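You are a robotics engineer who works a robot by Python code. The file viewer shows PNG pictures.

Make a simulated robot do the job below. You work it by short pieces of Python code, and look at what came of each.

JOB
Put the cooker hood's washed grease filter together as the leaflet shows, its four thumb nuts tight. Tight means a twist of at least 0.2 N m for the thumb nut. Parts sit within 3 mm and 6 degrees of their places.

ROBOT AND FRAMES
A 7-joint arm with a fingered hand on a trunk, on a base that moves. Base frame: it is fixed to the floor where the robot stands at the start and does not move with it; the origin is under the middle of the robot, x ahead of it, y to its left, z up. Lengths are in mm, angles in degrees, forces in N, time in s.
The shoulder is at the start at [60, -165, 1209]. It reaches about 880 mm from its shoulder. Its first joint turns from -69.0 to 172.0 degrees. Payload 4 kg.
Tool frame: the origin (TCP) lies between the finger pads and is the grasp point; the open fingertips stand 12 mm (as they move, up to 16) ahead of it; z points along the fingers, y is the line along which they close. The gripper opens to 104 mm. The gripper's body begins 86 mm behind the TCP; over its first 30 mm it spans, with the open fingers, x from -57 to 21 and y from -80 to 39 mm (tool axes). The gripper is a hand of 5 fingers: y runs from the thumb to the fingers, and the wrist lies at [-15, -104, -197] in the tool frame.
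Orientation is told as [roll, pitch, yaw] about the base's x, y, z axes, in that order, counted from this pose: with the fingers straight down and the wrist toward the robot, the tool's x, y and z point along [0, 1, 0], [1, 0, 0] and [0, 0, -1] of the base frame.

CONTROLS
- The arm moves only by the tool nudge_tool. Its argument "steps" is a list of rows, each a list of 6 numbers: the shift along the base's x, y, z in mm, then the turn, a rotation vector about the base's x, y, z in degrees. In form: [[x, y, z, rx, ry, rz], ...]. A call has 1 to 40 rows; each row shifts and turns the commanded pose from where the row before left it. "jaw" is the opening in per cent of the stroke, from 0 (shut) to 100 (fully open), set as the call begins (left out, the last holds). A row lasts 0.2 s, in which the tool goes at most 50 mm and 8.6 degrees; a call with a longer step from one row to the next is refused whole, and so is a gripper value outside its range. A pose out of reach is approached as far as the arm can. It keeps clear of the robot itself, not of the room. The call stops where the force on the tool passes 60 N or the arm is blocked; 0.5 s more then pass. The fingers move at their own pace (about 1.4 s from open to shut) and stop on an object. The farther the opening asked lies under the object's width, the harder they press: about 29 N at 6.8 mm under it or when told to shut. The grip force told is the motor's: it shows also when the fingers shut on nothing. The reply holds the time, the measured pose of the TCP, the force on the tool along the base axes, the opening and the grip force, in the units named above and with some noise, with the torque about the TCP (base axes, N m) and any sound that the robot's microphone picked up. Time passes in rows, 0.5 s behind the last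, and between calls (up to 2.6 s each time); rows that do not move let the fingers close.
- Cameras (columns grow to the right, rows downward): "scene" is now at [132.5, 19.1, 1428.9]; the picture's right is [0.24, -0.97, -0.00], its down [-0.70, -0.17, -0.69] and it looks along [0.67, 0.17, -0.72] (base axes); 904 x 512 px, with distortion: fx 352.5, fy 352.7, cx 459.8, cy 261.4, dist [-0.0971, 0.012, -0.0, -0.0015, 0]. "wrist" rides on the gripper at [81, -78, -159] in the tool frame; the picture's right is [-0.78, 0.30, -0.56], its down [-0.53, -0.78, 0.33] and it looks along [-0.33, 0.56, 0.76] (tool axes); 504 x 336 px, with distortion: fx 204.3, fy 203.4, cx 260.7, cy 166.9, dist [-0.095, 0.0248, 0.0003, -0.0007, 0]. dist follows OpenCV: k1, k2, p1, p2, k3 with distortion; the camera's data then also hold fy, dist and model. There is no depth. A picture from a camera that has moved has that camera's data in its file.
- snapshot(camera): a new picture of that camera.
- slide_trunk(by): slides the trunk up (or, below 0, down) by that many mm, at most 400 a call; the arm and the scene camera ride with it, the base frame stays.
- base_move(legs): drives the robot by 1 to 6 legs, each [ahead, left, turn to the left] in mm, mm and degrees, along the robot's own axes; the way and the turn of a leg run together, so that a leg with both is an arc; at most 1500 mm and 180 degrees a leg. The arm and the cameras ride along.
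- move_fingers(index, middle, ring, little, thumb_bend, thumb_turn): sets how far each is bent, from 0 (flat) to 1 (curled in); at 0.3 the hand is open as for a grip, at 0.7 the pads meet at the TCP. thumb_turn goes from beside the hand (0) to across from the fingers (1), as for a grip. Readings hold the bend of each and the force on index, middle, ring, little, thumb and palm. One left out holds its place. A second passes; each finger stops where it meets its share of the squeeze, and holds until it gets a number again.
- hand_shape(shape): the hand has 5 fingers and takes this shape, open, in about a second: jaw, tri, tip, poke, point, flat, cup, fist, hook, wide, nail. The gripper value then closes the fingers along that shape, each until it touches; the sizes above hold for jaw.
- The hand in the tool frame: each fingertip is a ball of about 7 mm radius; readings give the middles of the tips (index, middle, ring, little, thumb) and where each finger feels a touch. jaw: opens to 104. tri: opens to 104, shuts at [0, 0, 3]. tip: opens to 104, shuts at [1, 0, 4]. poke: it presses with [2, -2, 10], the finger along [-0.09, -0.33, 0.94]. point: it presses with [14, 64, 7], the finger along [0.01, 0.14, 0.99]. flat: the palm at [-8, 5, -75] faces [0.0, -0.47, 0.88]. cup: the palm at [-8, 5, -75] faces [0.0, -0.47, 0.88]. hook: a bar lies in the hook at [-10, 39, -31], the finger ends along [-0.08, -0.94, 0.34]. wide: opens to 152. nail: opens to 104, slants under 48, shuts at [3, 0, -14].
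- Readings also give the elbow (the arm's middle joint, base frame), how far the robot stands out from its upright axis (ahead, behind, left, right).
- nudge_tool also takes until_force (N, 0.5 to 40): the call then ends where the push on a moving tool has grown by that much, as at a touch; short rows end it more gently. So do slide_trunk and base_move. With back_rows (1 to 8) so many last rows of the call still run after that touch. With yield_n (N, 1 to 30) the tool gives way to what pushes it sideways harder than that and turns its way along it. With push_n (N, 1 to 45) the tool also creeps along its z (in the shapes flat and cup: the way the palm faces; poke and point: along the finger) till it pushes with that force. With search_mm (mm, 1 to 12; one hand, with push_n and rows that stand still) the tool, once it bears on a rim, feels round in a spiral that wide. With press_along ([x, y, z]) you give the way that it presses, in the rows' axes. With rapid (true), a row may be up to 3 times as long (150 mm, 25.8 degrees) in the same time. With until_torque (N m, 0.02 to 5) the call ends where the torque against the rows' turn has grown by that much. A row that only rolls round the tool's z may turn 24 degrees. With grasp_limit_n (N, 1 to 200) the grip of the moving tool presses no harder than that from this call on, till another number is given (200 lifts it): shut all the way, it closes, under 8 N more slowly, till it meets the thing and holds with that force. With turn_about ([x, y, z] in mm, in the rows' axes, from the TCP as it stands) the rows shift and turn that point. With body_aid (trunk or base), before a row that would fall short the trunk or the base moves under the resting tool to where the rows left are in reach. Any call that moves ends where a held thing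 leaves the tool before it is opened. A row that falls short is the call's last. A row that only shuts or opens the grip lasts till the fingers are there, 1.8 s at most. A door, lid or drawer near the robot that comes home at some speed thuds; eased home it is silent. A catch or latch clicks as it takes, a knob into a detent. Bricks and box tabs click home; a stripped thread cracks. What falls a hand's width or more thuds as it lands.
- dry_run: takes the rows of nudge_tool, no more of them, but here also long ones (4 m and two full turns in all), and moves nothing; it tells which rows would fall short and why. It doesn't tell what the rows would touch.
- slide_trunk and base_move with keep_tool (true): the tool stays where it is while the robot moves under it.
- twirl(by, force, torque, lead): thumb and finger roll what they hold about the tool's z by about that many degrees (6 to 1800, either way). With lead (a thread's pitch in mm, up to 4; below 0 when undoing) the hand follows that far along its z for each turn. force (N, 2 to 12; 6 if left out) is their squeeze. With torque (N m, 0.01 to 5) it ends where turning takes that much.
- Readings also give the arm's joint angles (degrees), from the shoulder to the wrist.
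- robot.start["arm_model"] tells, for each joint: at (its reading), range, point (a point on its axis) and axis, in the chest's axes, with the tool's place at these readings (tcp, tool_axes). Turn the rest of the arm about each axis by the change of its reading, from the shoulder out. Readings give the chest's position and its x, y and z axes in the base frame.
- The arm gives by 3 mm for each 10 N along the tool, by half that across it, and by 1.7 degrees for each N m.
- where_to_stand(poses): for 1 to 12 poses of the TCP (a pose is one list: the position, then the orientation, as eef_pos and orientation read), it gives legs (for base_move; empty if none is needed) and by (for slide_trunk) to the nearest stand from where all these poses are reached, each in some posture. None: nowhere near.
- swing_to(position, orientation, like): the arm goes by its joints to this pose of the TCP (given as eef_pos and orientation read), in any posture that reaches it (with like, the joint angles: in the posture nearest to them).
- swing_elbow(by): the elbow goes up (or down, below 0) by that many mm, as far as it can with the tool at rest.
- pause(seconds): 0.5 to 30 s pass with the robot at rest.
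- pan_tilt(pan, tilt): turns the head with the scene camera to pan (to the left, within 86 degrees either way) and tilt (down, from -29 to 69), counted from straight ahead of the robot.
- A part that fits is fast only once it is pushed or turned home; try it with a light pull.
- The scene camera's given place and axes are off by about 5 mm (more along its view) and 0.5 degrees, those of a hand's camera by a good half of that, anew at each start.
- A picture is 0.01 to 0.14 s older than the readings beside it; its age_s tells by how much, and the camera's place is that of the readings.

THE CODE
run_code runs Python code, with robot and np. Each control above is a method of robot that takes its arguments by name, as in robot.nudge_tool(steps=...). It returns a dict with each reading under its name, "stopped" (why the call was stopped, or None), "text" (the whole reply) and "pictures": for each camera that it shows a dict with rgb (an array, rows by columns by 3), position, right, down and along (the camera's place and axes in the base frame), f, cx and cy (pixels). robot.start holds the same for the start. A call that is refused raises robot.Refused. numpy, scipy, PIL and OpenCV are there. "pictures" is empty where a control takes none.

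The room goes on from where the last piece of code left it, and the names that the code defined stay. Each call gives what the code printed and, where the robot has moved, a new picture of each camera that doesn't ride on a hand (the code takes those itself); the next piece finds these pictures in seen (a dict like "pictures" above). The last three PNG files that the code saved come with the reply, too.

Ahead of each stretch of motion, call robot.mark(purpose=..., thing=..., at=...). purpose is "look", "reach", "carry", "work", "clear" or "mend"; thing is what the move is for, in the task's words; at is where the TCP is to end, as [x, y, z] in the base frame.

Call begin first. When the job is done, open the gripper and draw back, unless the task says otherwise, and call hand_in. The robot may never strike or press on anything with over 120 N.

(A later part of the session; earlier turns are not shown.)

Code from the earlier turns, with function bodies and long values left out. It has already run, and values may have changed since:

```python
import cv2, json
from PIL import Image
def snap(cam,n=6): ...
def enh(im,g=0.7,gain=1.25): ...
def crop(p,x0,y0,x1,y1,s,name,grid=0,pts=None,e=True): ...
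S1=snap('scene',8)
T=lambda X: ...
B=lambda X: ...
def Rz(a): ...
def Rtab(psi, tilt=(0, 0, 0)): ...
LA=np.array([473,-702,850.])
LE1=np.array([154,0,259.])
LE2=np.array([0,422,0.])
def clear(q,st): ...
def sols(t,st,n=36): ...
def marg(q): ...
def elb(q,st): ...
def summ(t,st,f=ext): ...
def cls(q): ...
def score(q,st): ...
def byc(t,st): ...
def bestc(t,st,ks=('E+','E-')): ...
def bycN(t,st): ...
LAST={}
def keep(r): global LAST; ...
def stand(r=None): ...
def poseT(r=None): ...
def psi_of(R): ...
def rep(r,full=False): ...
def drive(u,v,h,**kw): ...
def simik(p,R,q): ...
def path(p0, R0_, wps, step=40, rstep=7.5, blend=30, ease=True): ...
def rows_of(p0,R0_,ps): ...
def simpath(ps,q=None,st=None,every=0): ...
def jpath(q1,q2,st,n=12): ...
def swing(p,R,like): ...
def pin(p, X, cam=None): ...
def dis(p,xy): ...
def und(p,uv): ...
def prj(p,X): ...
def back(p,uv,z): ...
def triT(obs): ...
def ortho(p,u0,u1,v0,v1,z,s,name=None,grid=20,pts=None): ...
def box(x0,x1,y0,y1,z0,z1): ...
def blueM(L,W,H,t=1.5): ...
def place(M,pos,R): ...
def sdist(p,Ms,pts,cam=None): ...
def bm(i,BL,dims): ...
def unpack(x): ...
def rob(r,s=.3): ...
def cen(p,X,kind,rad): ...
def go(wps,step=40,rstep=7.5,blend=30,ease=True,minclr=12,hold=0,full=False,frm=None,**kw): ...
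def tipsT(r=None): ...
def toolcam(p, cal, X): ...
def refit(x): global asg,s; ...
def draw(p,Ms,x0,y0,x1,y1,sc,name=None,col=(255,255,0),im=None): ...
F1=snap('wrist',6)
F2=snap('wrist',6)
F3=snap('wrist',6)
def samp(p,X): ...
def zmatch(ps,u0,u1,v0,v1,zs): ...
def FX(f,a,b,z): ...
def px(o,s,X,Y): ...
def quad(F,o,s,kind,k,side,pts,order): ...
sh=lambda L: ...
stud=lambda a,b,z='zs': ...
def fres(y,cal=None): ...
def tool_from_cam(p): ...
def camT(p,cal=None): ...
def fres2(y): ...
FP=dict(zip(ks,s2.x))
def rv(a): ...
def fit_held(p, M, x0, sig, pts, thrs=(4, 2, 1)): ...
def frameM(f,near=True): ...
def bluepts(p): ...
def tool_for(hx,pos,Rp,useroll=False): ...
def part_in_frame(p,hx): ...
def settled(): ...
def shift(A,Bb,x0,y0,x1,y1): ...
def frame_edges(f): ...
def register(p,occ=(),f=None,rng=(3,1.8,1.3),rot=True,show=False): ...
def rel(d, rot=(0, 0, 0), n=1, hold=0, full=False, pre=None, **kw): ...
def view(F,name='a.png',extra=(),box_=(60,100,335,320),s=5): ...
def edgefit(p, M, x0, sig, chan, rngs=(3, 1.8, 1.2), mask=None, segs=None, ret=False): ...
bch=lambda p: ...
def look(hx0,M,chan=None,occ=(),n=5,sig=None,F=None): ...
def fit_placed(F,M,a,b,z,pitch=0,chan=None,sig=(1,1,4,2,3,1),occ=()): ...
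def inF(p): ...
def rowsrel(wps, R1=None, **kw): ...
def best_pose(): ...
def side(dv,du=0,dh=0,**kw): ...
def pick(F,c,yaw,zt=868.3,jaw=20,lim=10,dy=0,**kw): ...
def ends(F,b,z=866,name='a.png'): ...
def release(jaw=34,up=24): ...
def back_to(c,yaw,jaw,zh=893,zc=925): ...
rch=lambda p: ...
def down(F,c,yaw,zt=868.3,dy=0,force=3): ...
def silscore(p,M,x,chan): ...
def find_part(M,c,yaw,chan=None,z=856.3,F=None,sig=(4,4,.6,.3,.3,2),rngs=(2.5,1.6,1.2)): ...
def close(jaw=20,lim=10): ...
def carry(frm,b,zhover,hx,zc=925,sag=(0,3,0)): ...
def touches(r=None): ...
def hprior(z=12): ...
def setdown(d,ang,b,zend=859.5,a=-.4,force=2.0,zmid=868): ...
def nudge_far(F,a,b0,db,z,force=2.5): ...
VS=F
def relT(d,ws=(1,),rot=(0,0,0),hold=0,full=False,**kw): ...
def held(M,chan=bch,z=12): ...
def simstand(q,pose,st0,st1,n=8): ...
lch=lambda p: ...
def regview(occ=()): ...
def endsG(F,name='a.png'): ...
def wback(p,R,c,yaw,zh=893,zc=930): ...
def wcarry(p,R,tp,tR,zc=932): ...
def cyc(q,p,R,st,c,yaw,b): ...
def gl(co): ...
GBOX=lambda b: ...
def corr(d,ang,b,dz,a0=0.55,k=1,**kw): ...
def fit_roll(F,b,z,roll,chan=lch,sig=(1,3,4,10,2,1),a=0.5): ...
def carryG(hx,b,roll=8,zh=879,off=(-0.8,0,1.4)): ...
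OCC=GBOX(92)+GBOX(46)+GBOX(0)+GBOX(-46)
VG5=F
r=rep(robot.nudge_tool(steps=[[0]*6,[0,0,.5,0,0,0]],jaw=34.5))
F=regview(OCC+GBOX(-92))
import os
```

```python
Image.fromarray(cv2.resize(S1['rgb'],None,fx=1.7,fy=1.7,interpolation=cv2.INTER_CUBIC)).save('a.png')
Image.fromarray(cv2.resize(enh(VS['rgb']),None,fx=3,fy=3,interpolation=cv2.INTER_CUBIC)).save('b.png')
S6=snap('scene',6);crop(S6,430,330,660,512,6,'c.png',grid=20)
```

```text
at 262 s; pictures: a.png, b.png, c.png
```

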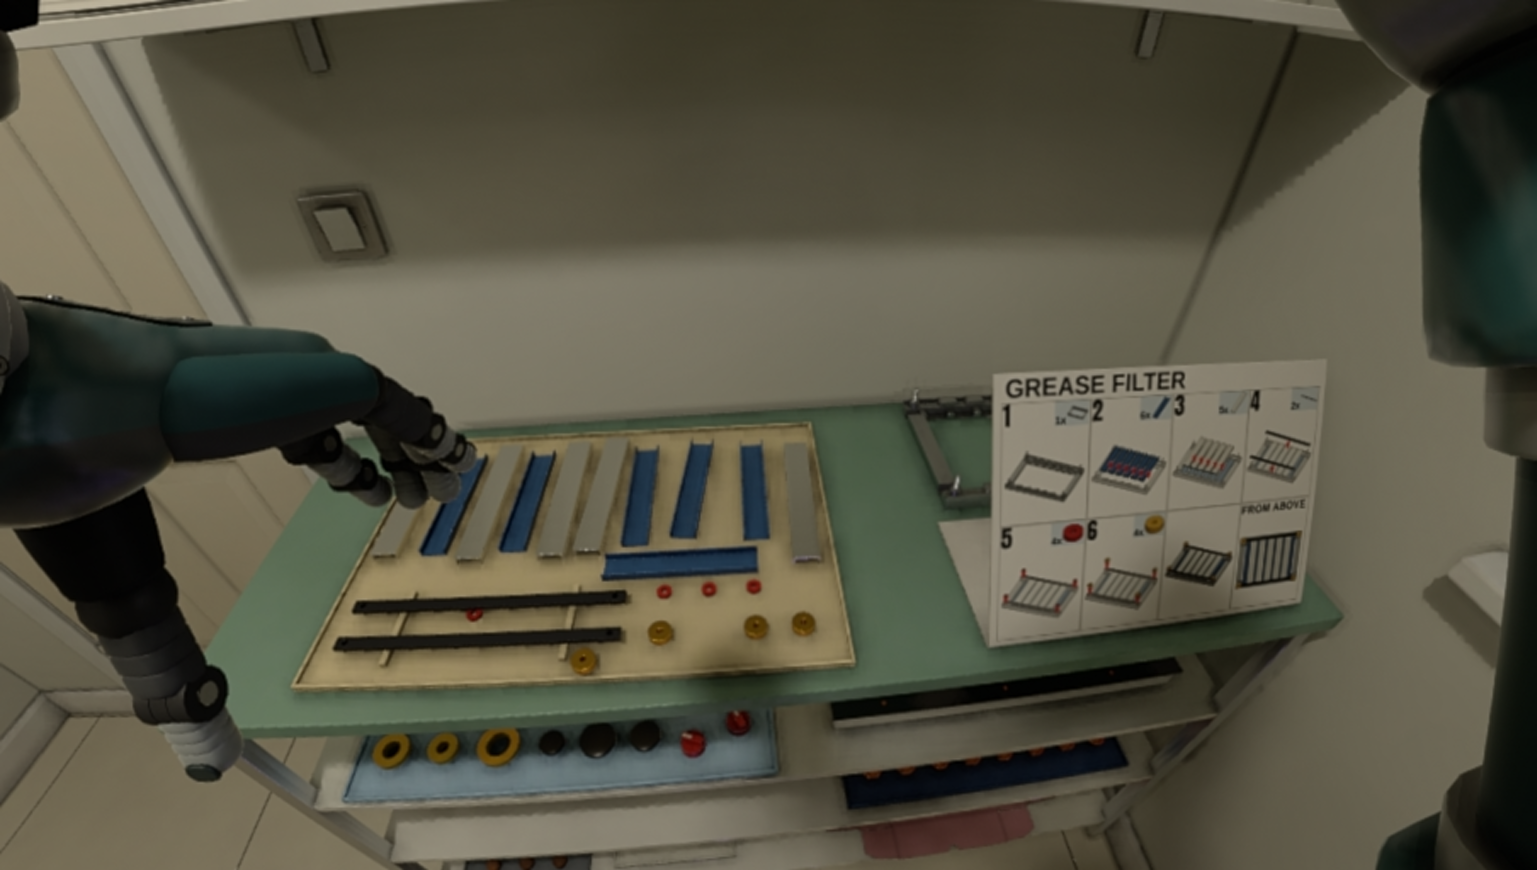

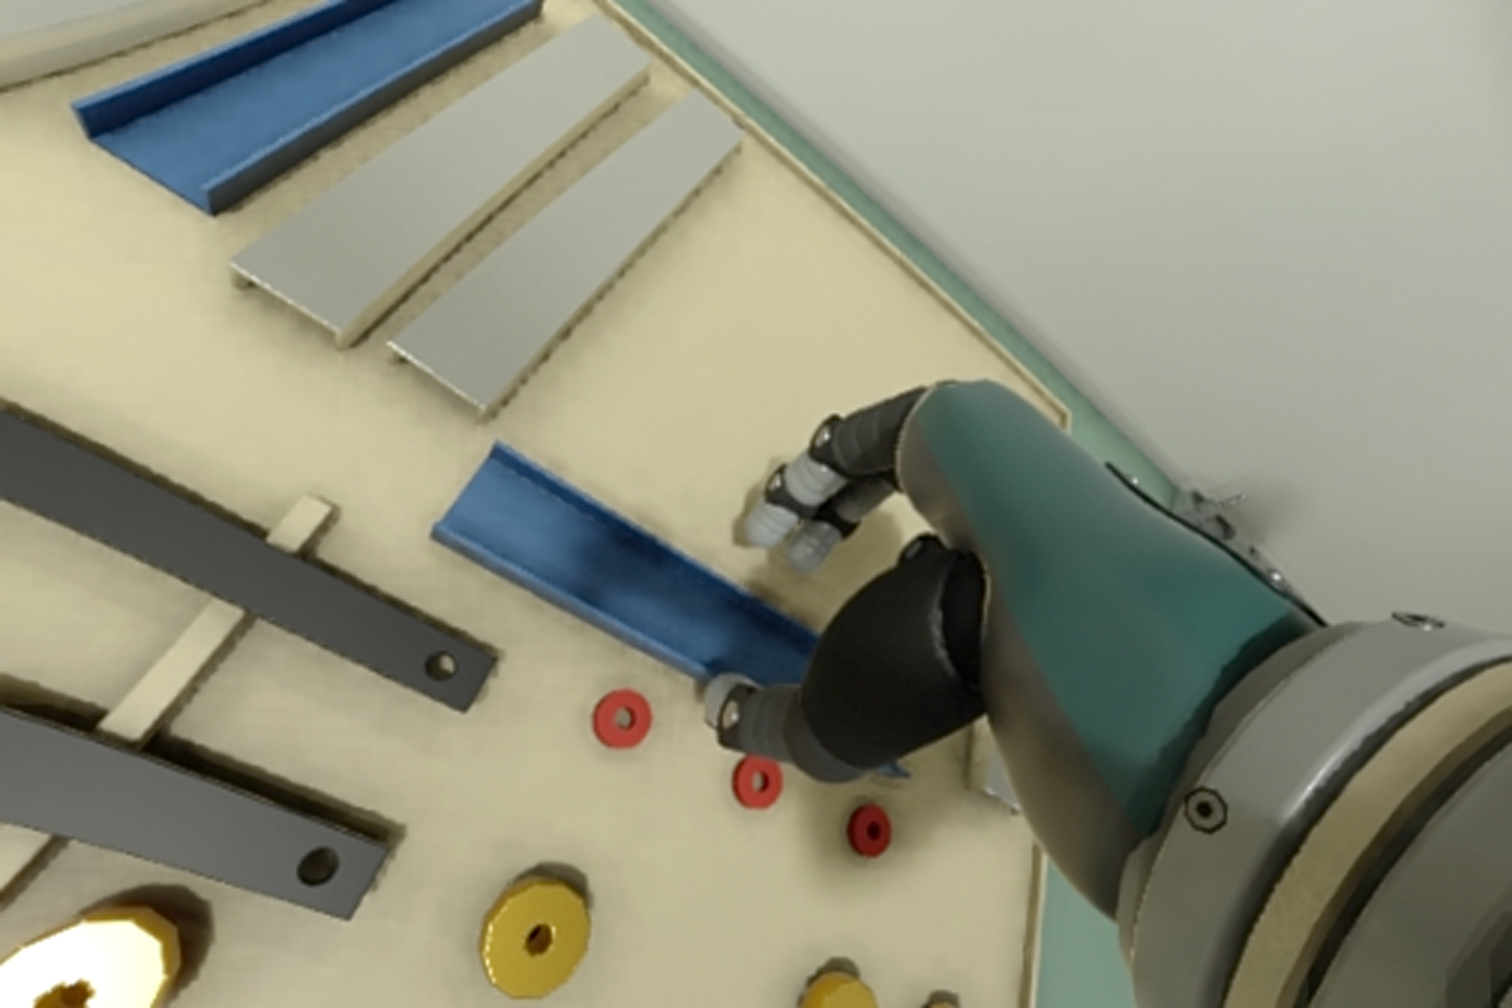

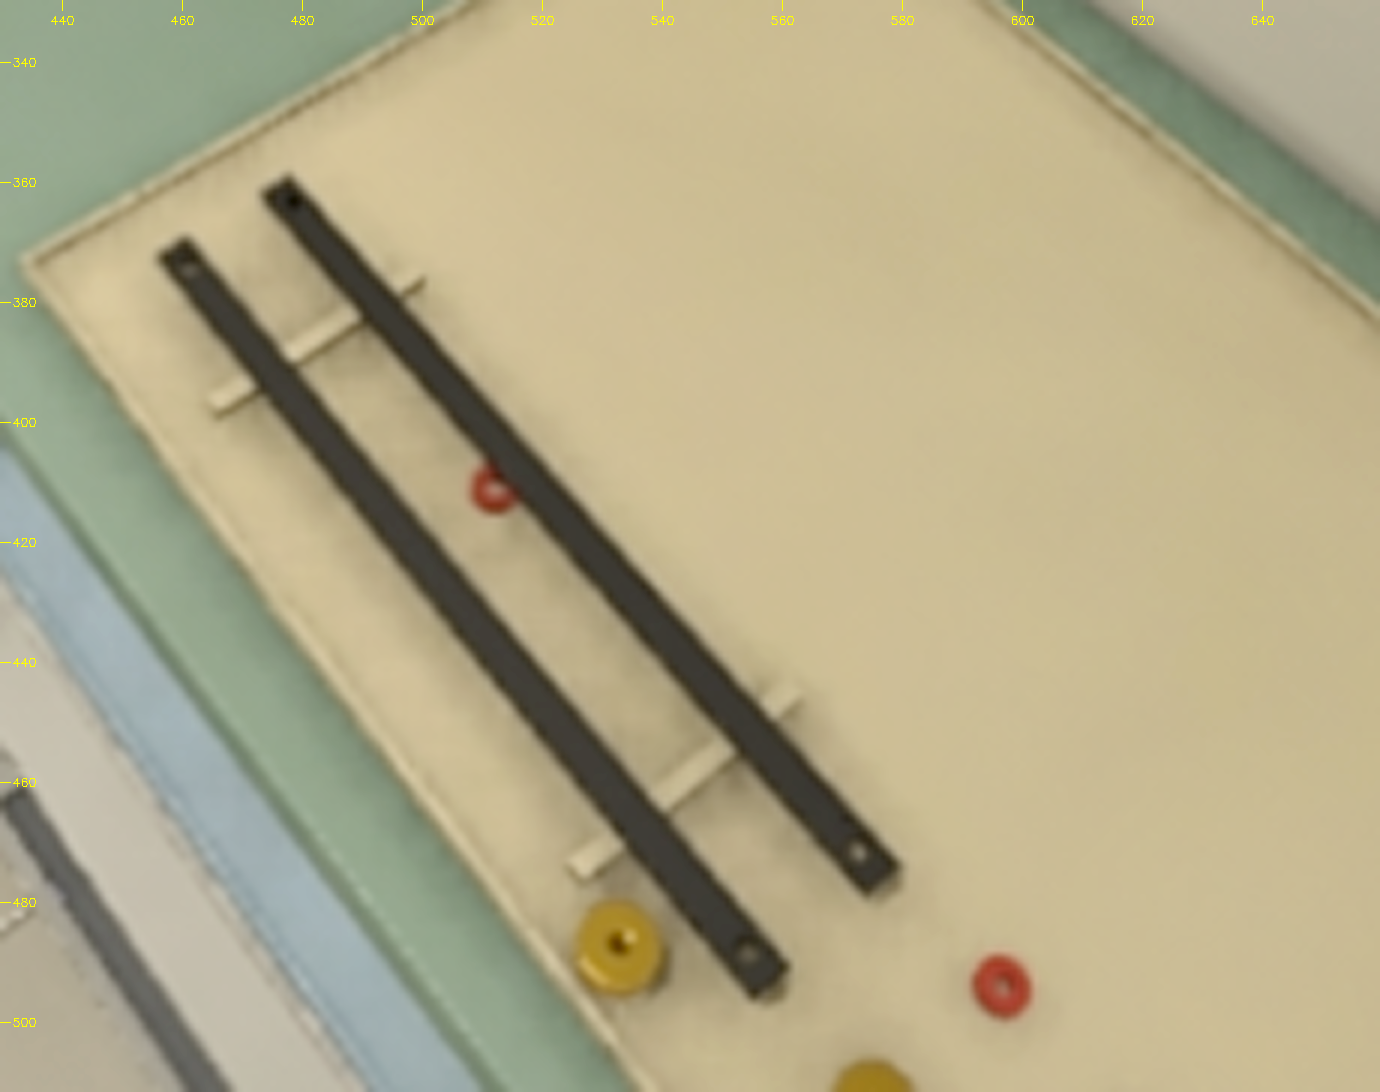

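```python
crop(VS,80,195,240,336,9,'a.png',grid=10)
crop(VG5,170,80,215,125,20,'b.png',grid=5)
```

```text
at 262 s; pictures: a.png, b.png
```

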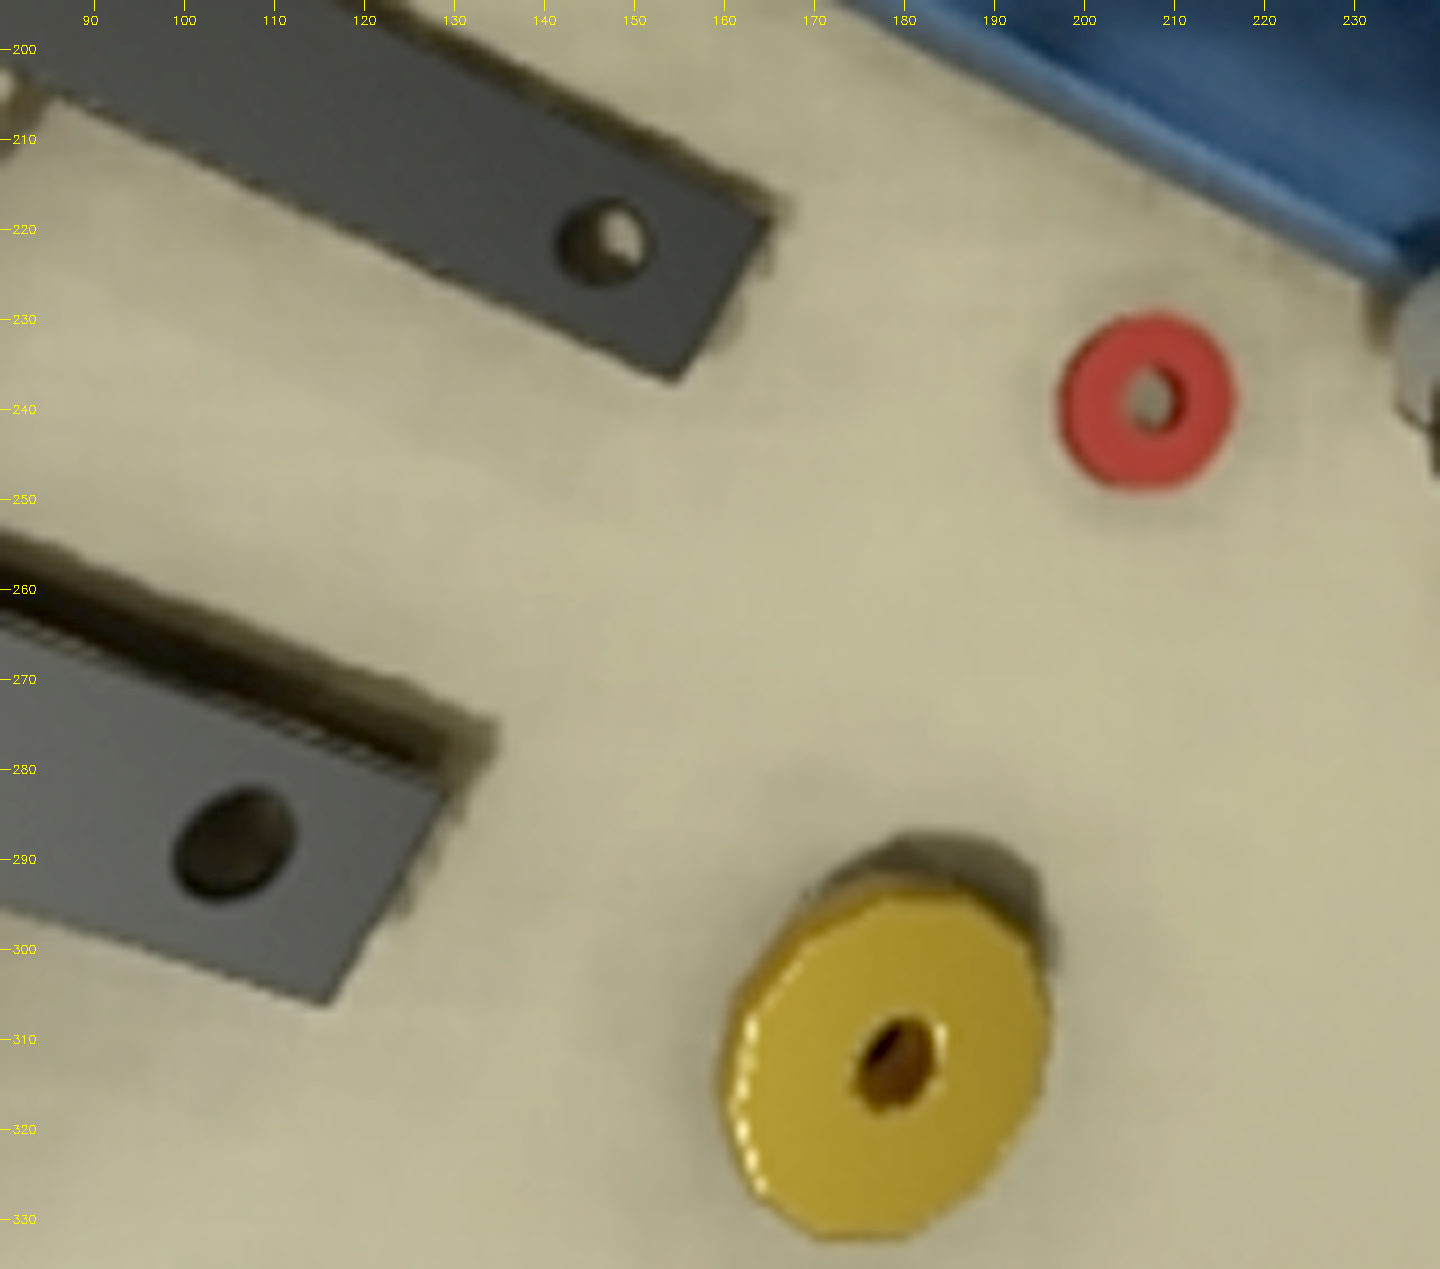

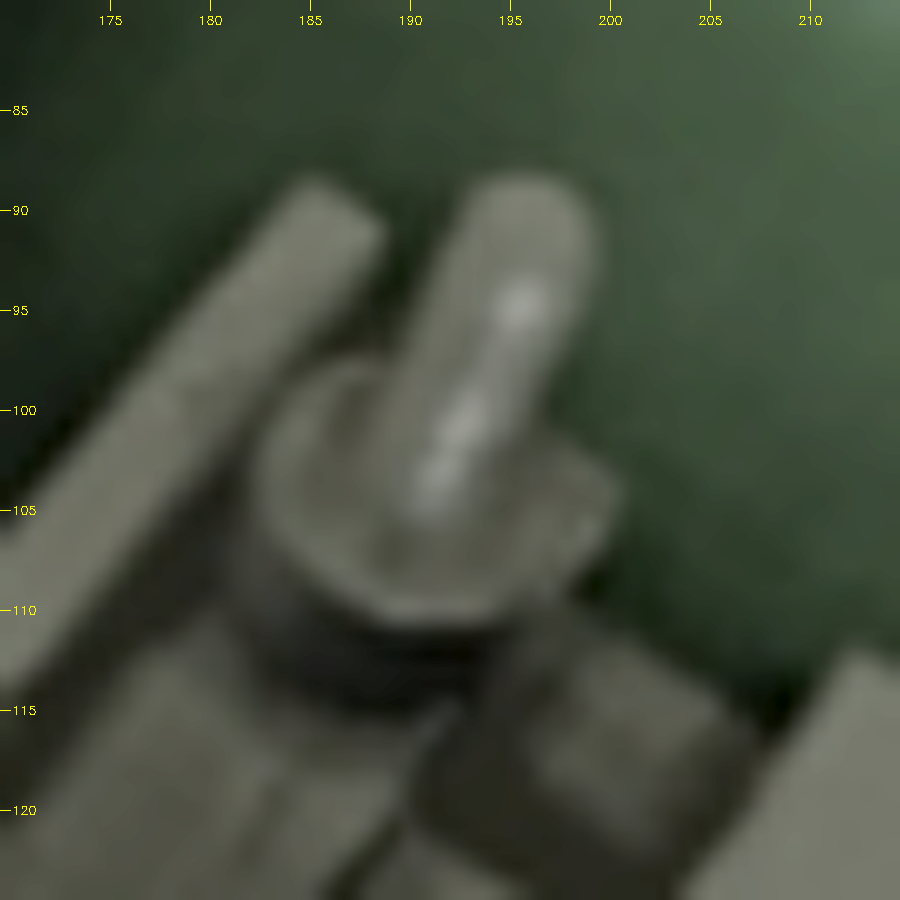

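```python
VS['off']=np.zeros(3)
print('far bar right hole',triT([(VS,(146.5,221.5)),(S6,(572.5,471.5))]))
print('near bar right hole',triT([(VS,(105.6,288.4)),(S6,(554.3,488.3))]))
print('washer',triT([(VS,(207,239.2)),(S6,(596.5,494))]))
for z in (864,867,870):
    print(z,back(VS,[(146.5,221.5),(105.6,288.4)],z)[:,:2].round(1).tolist(),back(S6,[(572.5,471.5),(554.3,488.3),(478.3,363),(461.2,374.5)],z)[:,:2].round(1).tolist())
ortho(VS,480,600,50,200,868,8,'a.png',grid=10)
ortho(S6,470,610,100,480,868,4,'b.png',grid=20)
```

```text
far bar right hole (array([567.9, 135.3, 863.5]), [[0.8, 0.0], [-0.3, -0.1]])
near bar right hole (array([517.2, 135.7, 866.3]), [[1.6, 0.1], [-0.5, -0.4]])
washer (array([577.2,  79.7, 853.7]), [[0.4, -0.2], [-0.2, 0.0]])
864 [[567.6, 135.8], [516.6, 136.6]] [[567.9, 134.7], [518.2, 135.0], [573.9, 437.6], [522.4, 436.1]]
867 [[567.1, 135.9], [517.0, 136.7]] [[566.6, 134.4], [517.1, 134.7], [572.6, 436.0], [521.3, 434.6]]
870 [[566.7, 136.0], [517.4, 136.8]] [[565.3, 134.1], [516.0, 134.4], [571.3, 434.5], [520.2, 433.0]]
at 262 s; pictures: a.png, b.png
```

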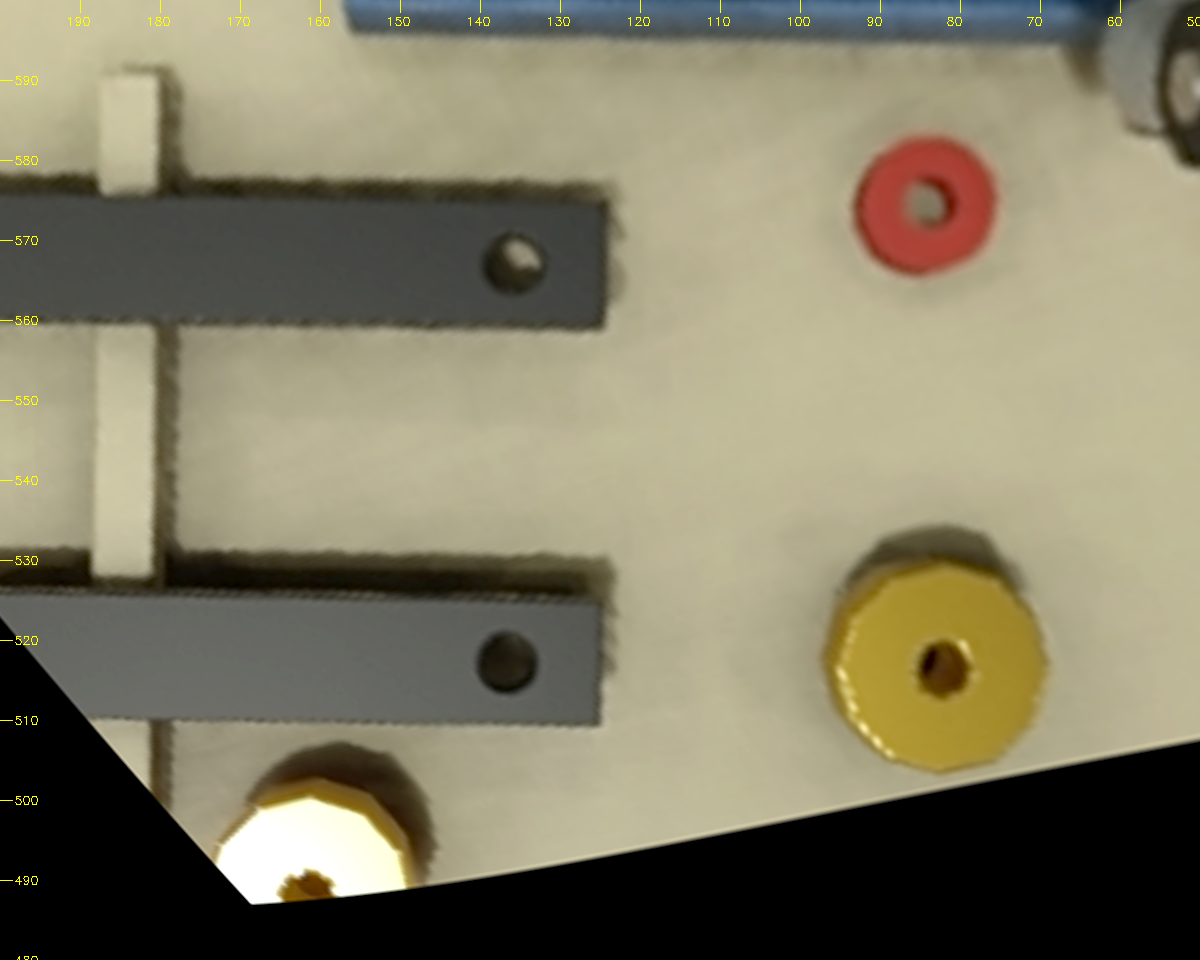

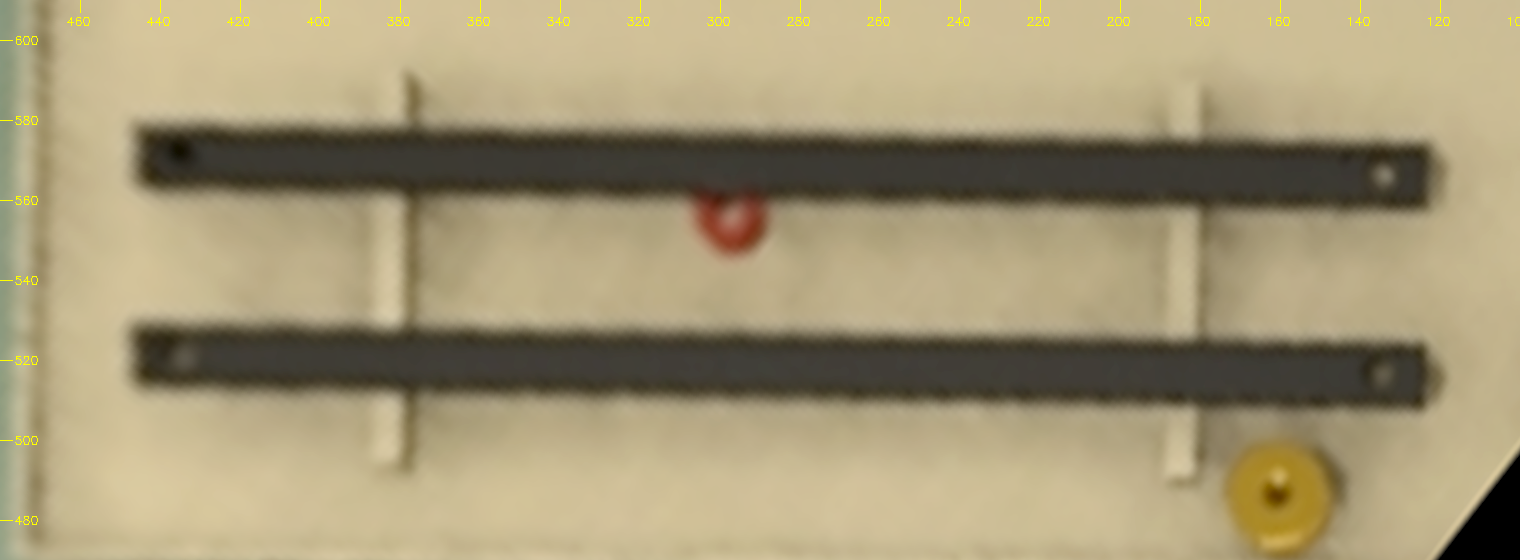

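```python
def best(t,st,n=36,minc=15):
    out=[]
    for q in sols(t,st,n):
        c=clear(q,st);out.append((min(marg(q),min(c[0],c[2])/2,25),q,c))
    out.sort(key=lambda o:-o[0]);return out
P_=dict(nb_pick=([519.3,285.3,868.5],Rtab(179.2)),nb_place=(FX(FP,-102.6,0,890),Rtab(180.8)),fb_pick=([569.9,285.6,868.5],Rtab(-1)),fb_place=(FX(FP,102.6,0,890),Rtab(.8)))
for name,t in P_.items():
    print(name)
    for z in (1293,1350,1400):
        row=[]
        for v in (150,50,-40,-130,-210,-300):
            o=best(t,(172,v,53.7,z))
            row.append(f"v{v}: "+(f"{o[0][0]:.0f} {o[0][1].round().astype(int).tolist()}" if o else '-'))
        print('  z',z,' | '.join(row))
```

```text
nb_pick
  z 1293 v150: 25 [75, 66, -113, 109, 114, -56, -101] | v50: 25 [80, 50, -116, 96, 123, -55, -100] | v-40: 25 [80, 36, -115, 79, 130, -59, -102] | v-130: 25 [78, 20, -113, 56, 137, -67, -108] | v-210: - | v-300: -
  z 1350 v150: 25 [62, 62, -107, 101, 111, -54, -104] | v50: 25 [71, 46, -113, 88, 121, -53, -105] | v-40: 25 [73, 32, -114, 71, 130, -58, -108] | v-130: 25 [71, 15, -113, 45, 138, -67, -114] | v-210: - | v-300: -
  z 1400 v150: 25 [66, 55, -120, 93, 120, -45, -113] | v50: 25 [64, 43, -111, 80, 122, -52, -110] | v-40: 25 [66, 28, -113, 62, 131, -57, -113] | v-130: 25 [64, 8, -113, 28, -41, 70, 58] | v-210: - | v-300: -
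nb_place
  z 1293 v150: - | v50: - | v-40: 25 [144, 85, 117, 49, -12, 76, -31] | v-130: 25 [-29, 103, -60, 68, -19, 68, -18] | v-210: 25 [75, 36, 120, 78, -116, -85, 122] | v-300: 25 [-22, 104, -39, 85, -40, 68, 16]
  z 1350 v150: - | v50: - | v-40: 25 [17, 83, -116, 37, -12, 77, -31] | v-130: 25 [-41, 93, -40, 59, -30, 69, -13] | v-210: 25 [-38, 96, -34, 70, -36, 67, 1] | v-300: 23 [71, 25, 124, 77, -108, -85, 131]
  z 1400 v150: - | v50: - | v-40: - | v-130: 25 [20, 83, -102, 49, -30, 70, -14] | v-210: 25 [2, 84, -67, 62, -47, 70, 4] | v-300: 25 [32, 83, -90, 69, -52, 69, 17]
fb_pick
  z 1293 v150: 13 [-19, 0, 0, 131, -29, -89, 49] | v50: 21 [82, 40, -126, 118, 41, -89, 149] | v-40: 25 [83, 28, -122, 102, 49, -86, 143] | v-130: 25 [82, 17, -119, 83, 55, -82, 135] | v-210: 25 [79, 4, -117, 60, 60, -78, 124] | v-300: -
  z 1350 v150: 22 [-21, 0, 0, 122, -30, -79, 55] | v50: 25 [65, 41, -114, 110, 30, -90, 143] | v-40: 25 [69, 29, -113, 94, 39, -87, 139] | v-130: 25 [75, 14, -120, 75, 52, -78, 135] | v-210: 25 [69, 2, -110, 49, 50, -76, 120] | v-300: -
  z 1400 v150: 25 [46, 53, -107, 113, 13, -87, 142] | v50: 25 [59, 38, -114, 101, 26, -85, 143] | v-40: 25 [63, 26, -113, 86, 35, -82, 139] | v-130: 25 [69, 10, -121, 66, 50, -73, 135] | v-210: 21 [57, -2, -92, 35, 32, -73, 112] | v-300: -
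fb_place
  z 1293 v150: - | v50: - | v-40: 25 [18, 91, -117, 41, -117, -33, -85] | v-130: 25 [-20, 101, -70, 63, -103, -20, -104] | v-210: 25 [74, 41, 122, 75, -42, -59, -87] | v-300: 25 [-8, 103, -53, 84, 28, -13, 114]
  z 1350 v150: - | v50: - | v-40: 23 [3, 78, -112, 25, -111, -36, -80] | v-130: 15 [47, 48, 128, 55, -31, -59, -79] | v-210: 25 [-10, 94, -62, 68, 123, 6, 18] | v-300: 25 [56, 92, -112, 76, 31, -16, 101]
  z 1400 v150: - | v50: - | v-40: - | v-130: 25 [23, 80, -113, 43, -106, -20, -101] | v-210: 25 [23, 85, -96, 59, 112, 7, 29] | v-300: 25 [5, 84, -63, 68, 24, -14, 107]
at 262 s; pictures: none, as the robot has not moved
```

```python
print(LA,LE1,LE2)
def lines(F,segs,name,s=3):
    im=cv2.resize(enh(F['rgb']),None,fx=s,fy=s,interpolation=cv2.INTER_CUBIC)
    for a_,b_ in segs:
        X=np.linspace(a_,b_,30);o,Rc_=camT(F);ok=(X-o)@Rc_[:,2]>30
        if ok.sum()<2: continue
        uv=prj(F,X[ok]);uv=uv[(np.abs(pin(F,X[ok])).max(1)<1.5e3)&(np.abs(uv).max(1)<900)]
        if len(uv)>1: cv2.polylines(im,[((uv+.5)*s).astype(np.int32)],False,(255,0,255),1,cv2.LINE_AA)
    if name: Image.fromarray(im).save(name)
    return im
segs=[(LA,LA+LE1),(LA,LA+LE2),(LA+LE1,LA+LE1+LE2),(LA+LE2,LA+LE1+LE2)]
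lines(F1,segs,'a.png');lines(F2,segs,'b.png');lines(F3,segs,'c.png')
```

```text
[ 473. -702.  850.] [154.   0. 259.] [  0. 422.   0.]
at 262 s; pictures: a.png, b.png, c.png
```

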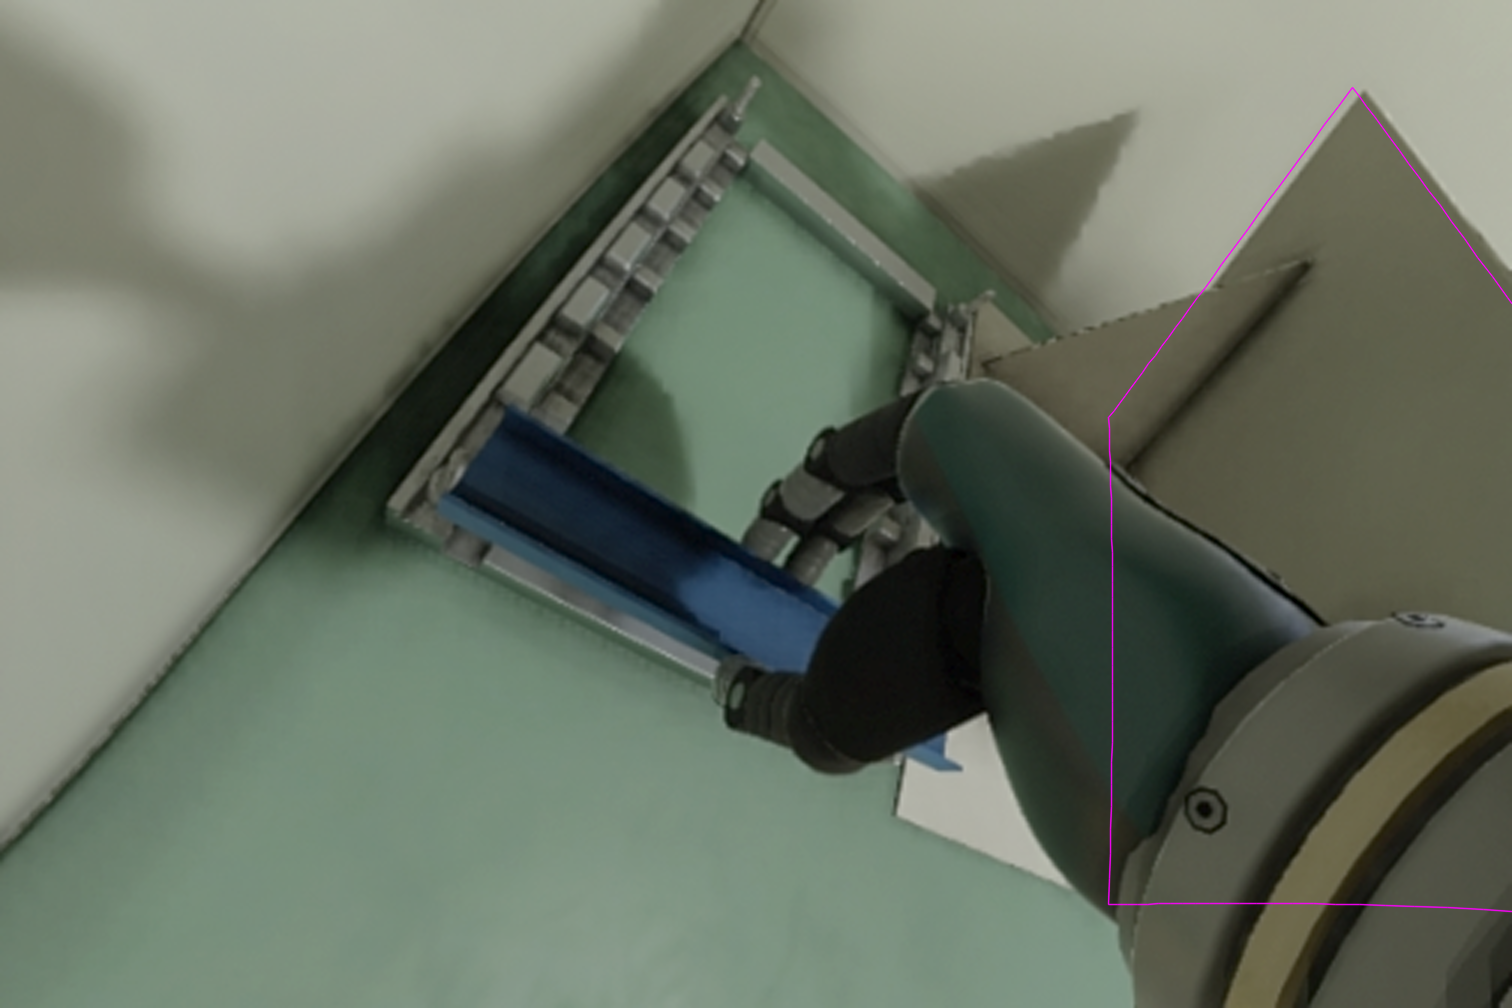

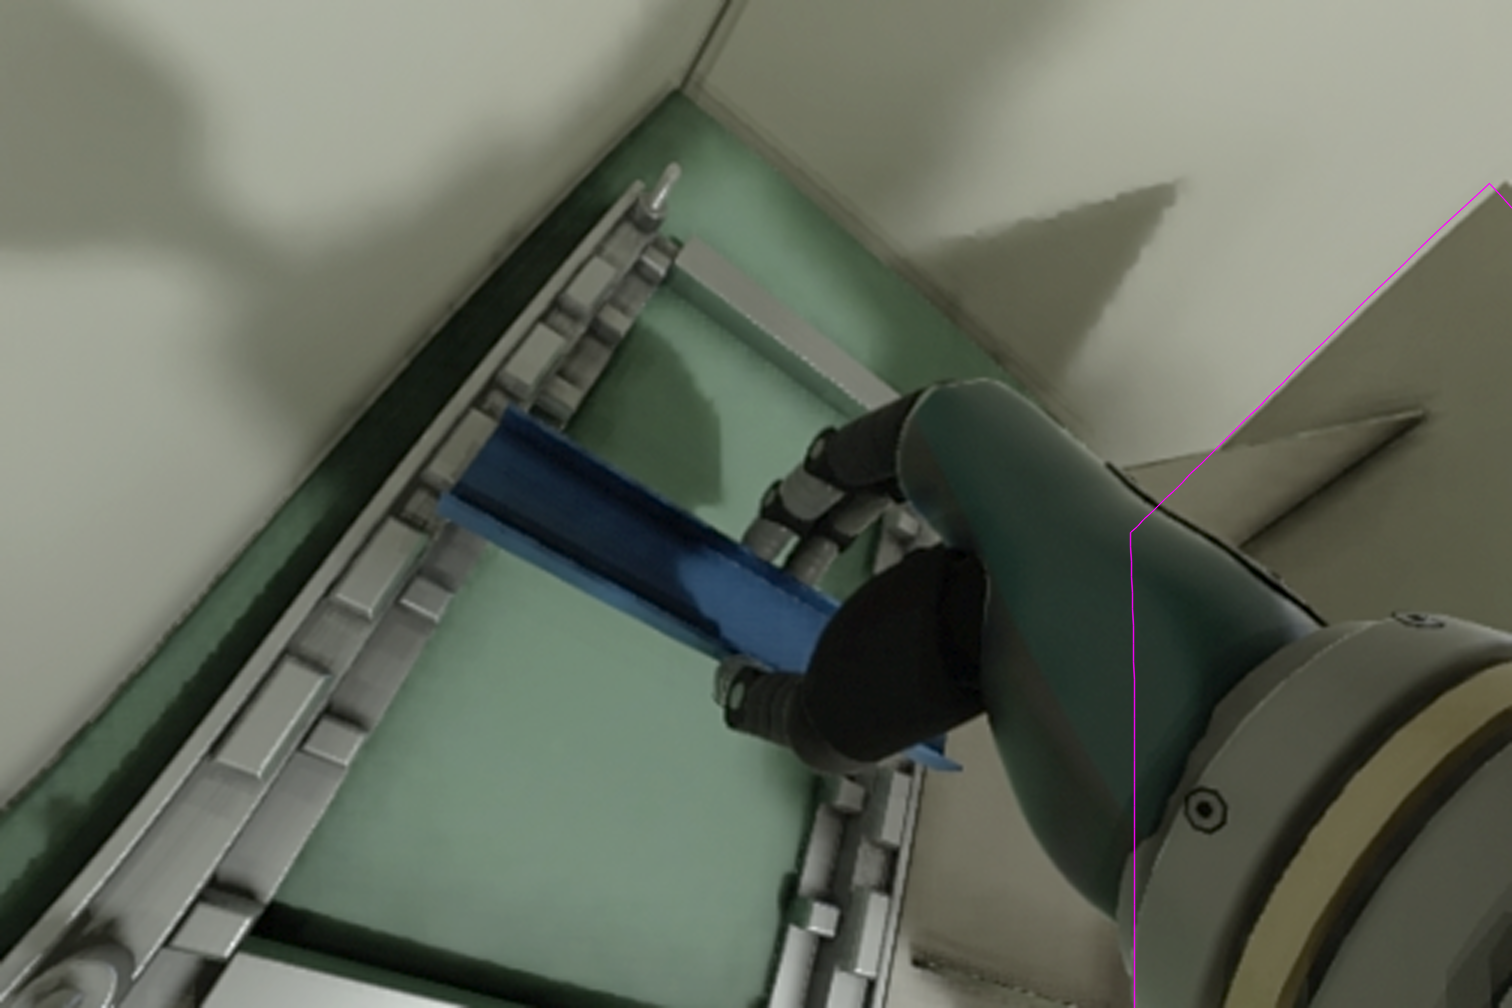

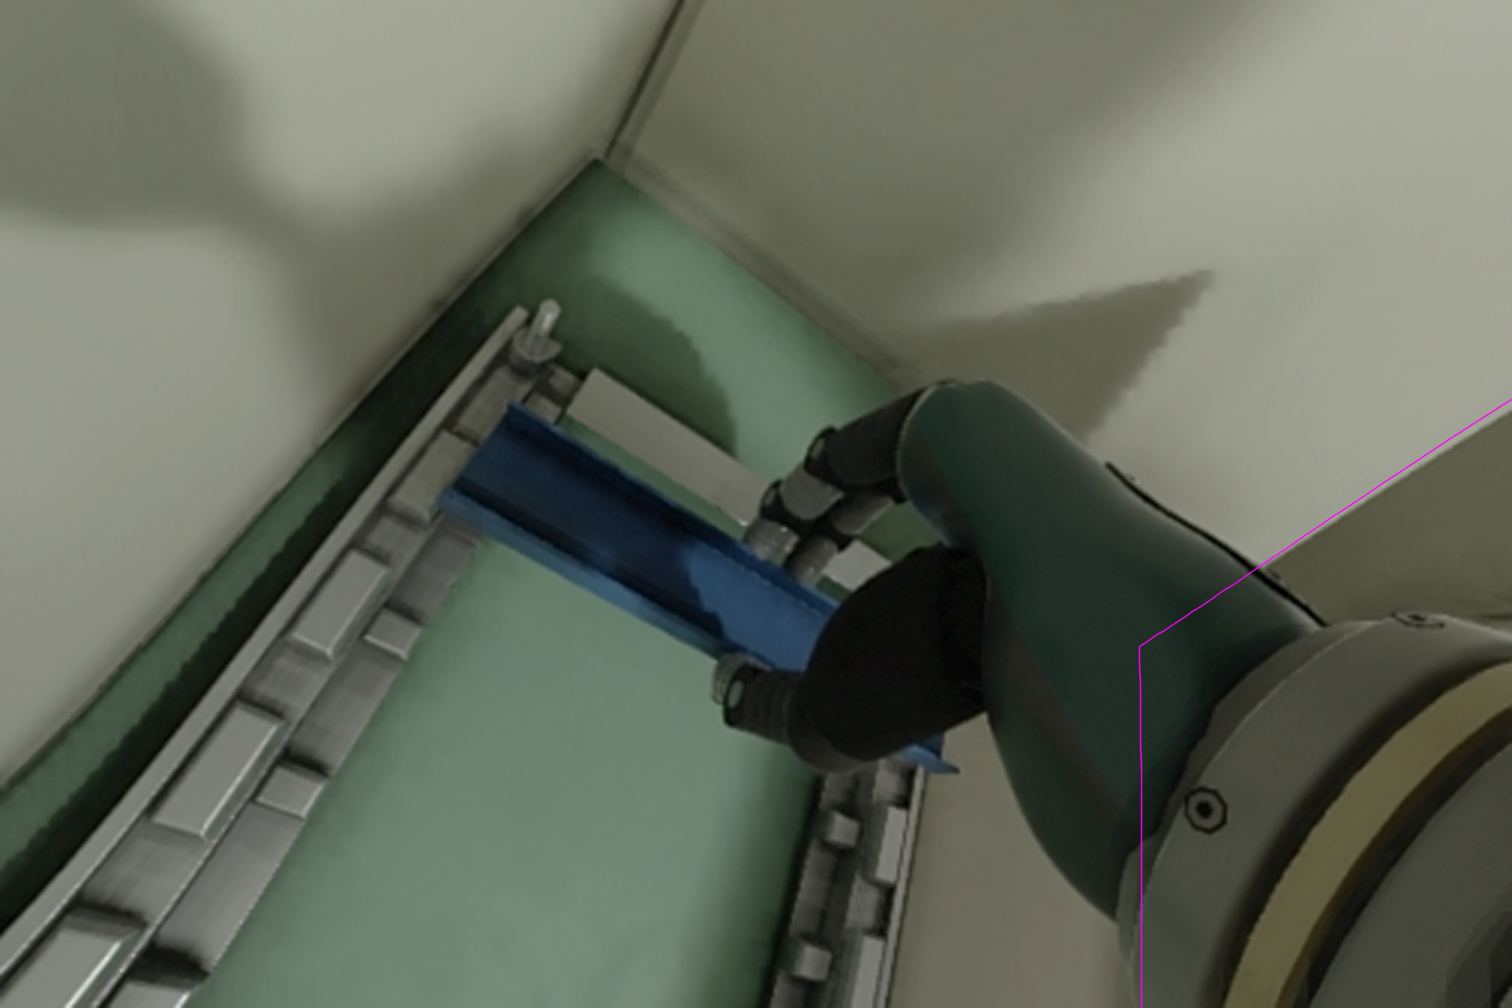

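```python
print('gusset top',triT([(F1,(1310/3-.5,261/3-.5)),(F2,(1423/3-.5,412/3-.5))]))
print('right gusset foot',back(F1,[(982/3-.5,365/3-.5)],853).round())
print('left gusset foot',back(F2,[(913/3-.5,960/3-.5)],853).round())
print('plate corners',back(F1,[(897/3-.5,815/3-.5),(985/3-.5,300/3-.5)],853).round())
```

```text
gusset top (array([ 582.4, -626.7, 1054.9]), [[0.5, -0.3], [-0.8, 0.4]])
right gusset foot [[ 653. -612.  853.]]
left gusset foot [[ 651. -364.  853.]]
plate corners [[ 660. -278.  853.]
 [ 660. -692.  853.]]
at 262 s; pictures: none, as the robot has not moved
```

```python
def Rpsi(a): return Rtab(a)
def wp_nb_go(p,R): return [([790,-420,945],Rtab(-100)),([730,-150,945],Rtab(-135)),([540,230,925],Rtab(-178)),([519.3,285.3,895],Rtab(179.2)),([519.3,285.3,868.5],Rtab(179.2))]
def wp_nb_carry(): 
    tp=FX(FP,-102.6,0,0)
    return [([521,285,895],Rtab(179.2)),([560,240,930],Rtab(179.5)),([705,0,932],Rtab(180.8)),([tp[0]+3,tp[1]+30,932],Rtab(180.8)),([tp[0],tp[1],915],Rtab(180.8)),([tp[0],tp[1],888],Rtab(180.8))]
def wp_fb_go(): return [([700,-440,935],Rtab(180)),([720,-200,945],Rtab(-140)),([680,20,945],Rtab(-70)),([580,240,925],Rtab(-5)),([569.9,285.6,895],Rtab(-1)),([569.9,285.6,868.5],Rtab(-1))]
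def wp_fb_carry():
    tp=FX(FP,102.6,0,0)
    return [([571,285,895],Rtab(-1)),([610,240,930],Rtab(-1)),([860,-60,932],Rtab(.8)),([tp[0]-3,tp[1]+30,932],Rtab(.8)),([tp[0],tp[1],915],Rtab(.8)),([tp[0],tp[1],888],Rtab(.8))]
def simlegs(legs,p,R,q,st,verbose=0):
    for w in legs:
        ps=path(p,R,w,38,7.5,14);qs=[];okk=True;cl=[];qq=q
        for x in ps:
            q2,c_,ok=simpath([x],qq,st);okk&=ok;cl.append(c_);qs.append(np.abs(q2-qq).max());qq=q2
            if verbose: print('      ',x[0].round().tolist(),round(psi_of(x[1])),qq.round().astype(int).tolist(),c_.tolist(),ok)
        q=qq;p,R=ps[-1];print('   ',q.round().astype(int).tolist(),np.min(cl,0).tolist(),okk,'maxdq',round(max(qs)),'end marg',round(marg(q)))
    return q
p,R=poseT();qn=np.array(LAST['joint angles']);st0=stand()
for v,z in ((-40,1352),(-40,1310),(-90,1352),(-90,1320),(-120,1330)):
    st=(172,v,53.8,z);print(st)
    simlegs([wp_nb_go(p,R),wp_nb_carry(),wp_fb_go(),wp_fb_carry()],p+[0,v-st0[1],z-st0[3]],R,qn,st)
```

```text
(172, -40, 53.8, 1352)
    [48, 33, -70, 71, -83, 77, 81] [76.0, 53.0, 61.0, 22.0] True maxdq 23 end marg 38
    [7, 83, -104, 36, -15, 78, -30] [50.0, 109.0, 57.0, 29.0] True maxdq 10 end marg 34
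    [51, 32, -88, 94, -156, 95, -55] [44.0, 108.0, 57.0, 3.0] True maxdq 12 end marg 8
    [14, 74, -144, 23, -89, -41, -80] [41.0, 13.0, 66.0, 3.0] True maxdq 43 end marg 3
(172, -40, 53.8, 1310)
    [46, 34, -61, 77, -87, 84, 87] [69.0, 53.0, 73.0, 16.0] True maxdq 23 end marg 31
    [12, 91, -104, 46, -20, 77, -28] [50.0, 109.0, 66.0, 24.0] True maxdq 8 end marg 38
    [57, 34, -91, 100, -151, 99, -54] [44.0, 108.0, 65.0, 0.0] True maxdq 11 end marg 13
    [5, 87, -107, 37, -114, -34, -85] [54.0, 13.0, 70.0, 14.0] True maxdq 14 end marg 35
(172, -90, 53.8, 1352)
    [51, 23, -68, 58, -85, 80, 78] [75.0, 53.0, 61.0, 17.0] True maxdq 23 end marg 35
    [10, 89, -94, 50, -27, 73, -19] [50.0, 109.0, 55.0, 25.0] True maxdq 7 end marg 42
    [55, 25, -90, 84, -153, 93, -57] [44.0, 108.0, 54.0, 1.0] True maxdq 10 end marg 11
    [44, 84, -144, 44, -103, -28, -96] [70.0, 13.0, 67.0, 3.0] True maxdq 36 end marg 3
(172, -90, 53.8, 1320)
    [50, 25, -62, 64, -88, 85, 83] [58.0, 53.0, 71.0, 13.0] True maxdq 23 end marg 30
    [11, 94, -93, 56, -29, 73, -18] [50.0, 109.0, 62.0, 21.0] True maxdq 7 end marg 42
    [61, 26, -95, 89, -147, 94, -54] [44.0, 108.0, 60.0, 0.0] True maxdq 10 end marg 17
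    [6, 92, -95, 50, -116, -23, -93] [68.0, 13.0, 65.0, 17.0] True maxdq 20 end marg 48
(172, -120, 53.8, 1330)
    [53, 19, -63, 53, -89, 85, 78] [56.0, 53.0, 68.0, 12.0] True maxdq 22 end marg 30
    [9, 94, -88, 61, -33, 71, -12] [49.0, 109.0, 58.0, 20.0] True maxdq 7 end marg 44
    [62, 21, -96, 80, -146, 91, -56] [44.0, 108.0, 57.0, 0.0] True maxdq 10 end marg 18
    [15, 93, -98, 56, -115, -17, -99] [72.0, 13.0, 66.0, 18.0] True maxdq 18 end marg 49
at 262 s; pictures: none, as the robot has not moved
```

```python
p,R=best_pose()
robot.mark(purpose='reach',thing='first black bar',at=B([519.3,285.3,868.5]).tolist())
w=[([792,-430,945],Rtab(-98)),([730,-150,948],Rtab(-135)),([535,245,942],Rtab(-178)),([519.3,285.3,937],Rtab(179.2))]
go(w,step=40,blend=20,frm=(p,R),jaw=26)
rep(robot.slide_trunk(by=-42),True)
F=snap('wrist',6);F['off']=np.zeros(3);print(tool_from_cam(F)[0])
BAR=[box(-161.5,161.5,-8,8,4.7,5)]
draw(F,place(BAR,[519.3,285.3,862],Rz(89.2)),20,40,400,336,4,'a.png')
```

```text
t267.4 P[516.2, 289.0, 936.4] psi179.7 z[0.003, -0.005, -1.0] F[0.5, -1.2, 0.2] M[-0.02, 0.0, -0.01] gap25.9 gf0.1 ff[0.0, 0.0, 0.1, 0.0, 0.0, 0.0]
   q[51, 37, -66, 82, -83, 83, 90] E[621, -16, 1179] st[170.4, -35.2, 53.8, 1350.3] clr[216.0, 286.0, 200.0]
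   joints allow a turn about the tool's z of: [70.0, -290.0]
t268.5 P[516.9, 288.9, 894.6] psi179.1 z[-0.002, -0.003, -1.0] F[-1.0, 0.1, 1.3] M[-0.03, -0.02, 0.01] gap25.9 gf0.1 ff[0.0, 0.1, 0.0, 0.0, 0.0, 0.0]
   q[51, 37, -66, 82, -83, 82, 90] E[623, -14, 1140] st[171.4, -34.1, 53.8, 1309.8] clr[206.0, 286.0, 236.0]
   tips[[9.0, 20.0, 4.3], [-8.7, 21.3, 4.2], [-24.7, -5.7, -55.0], [-35.9, -7.7, -60.9], [-0.2, -21.5, 2.3]] bend[0.59, 0.6, 0.95, 0.96, 0.6, 1.0]
[517.00525077 289.13015528 894.3256799 ]
at 268 s; pictures: scene, a.png
```

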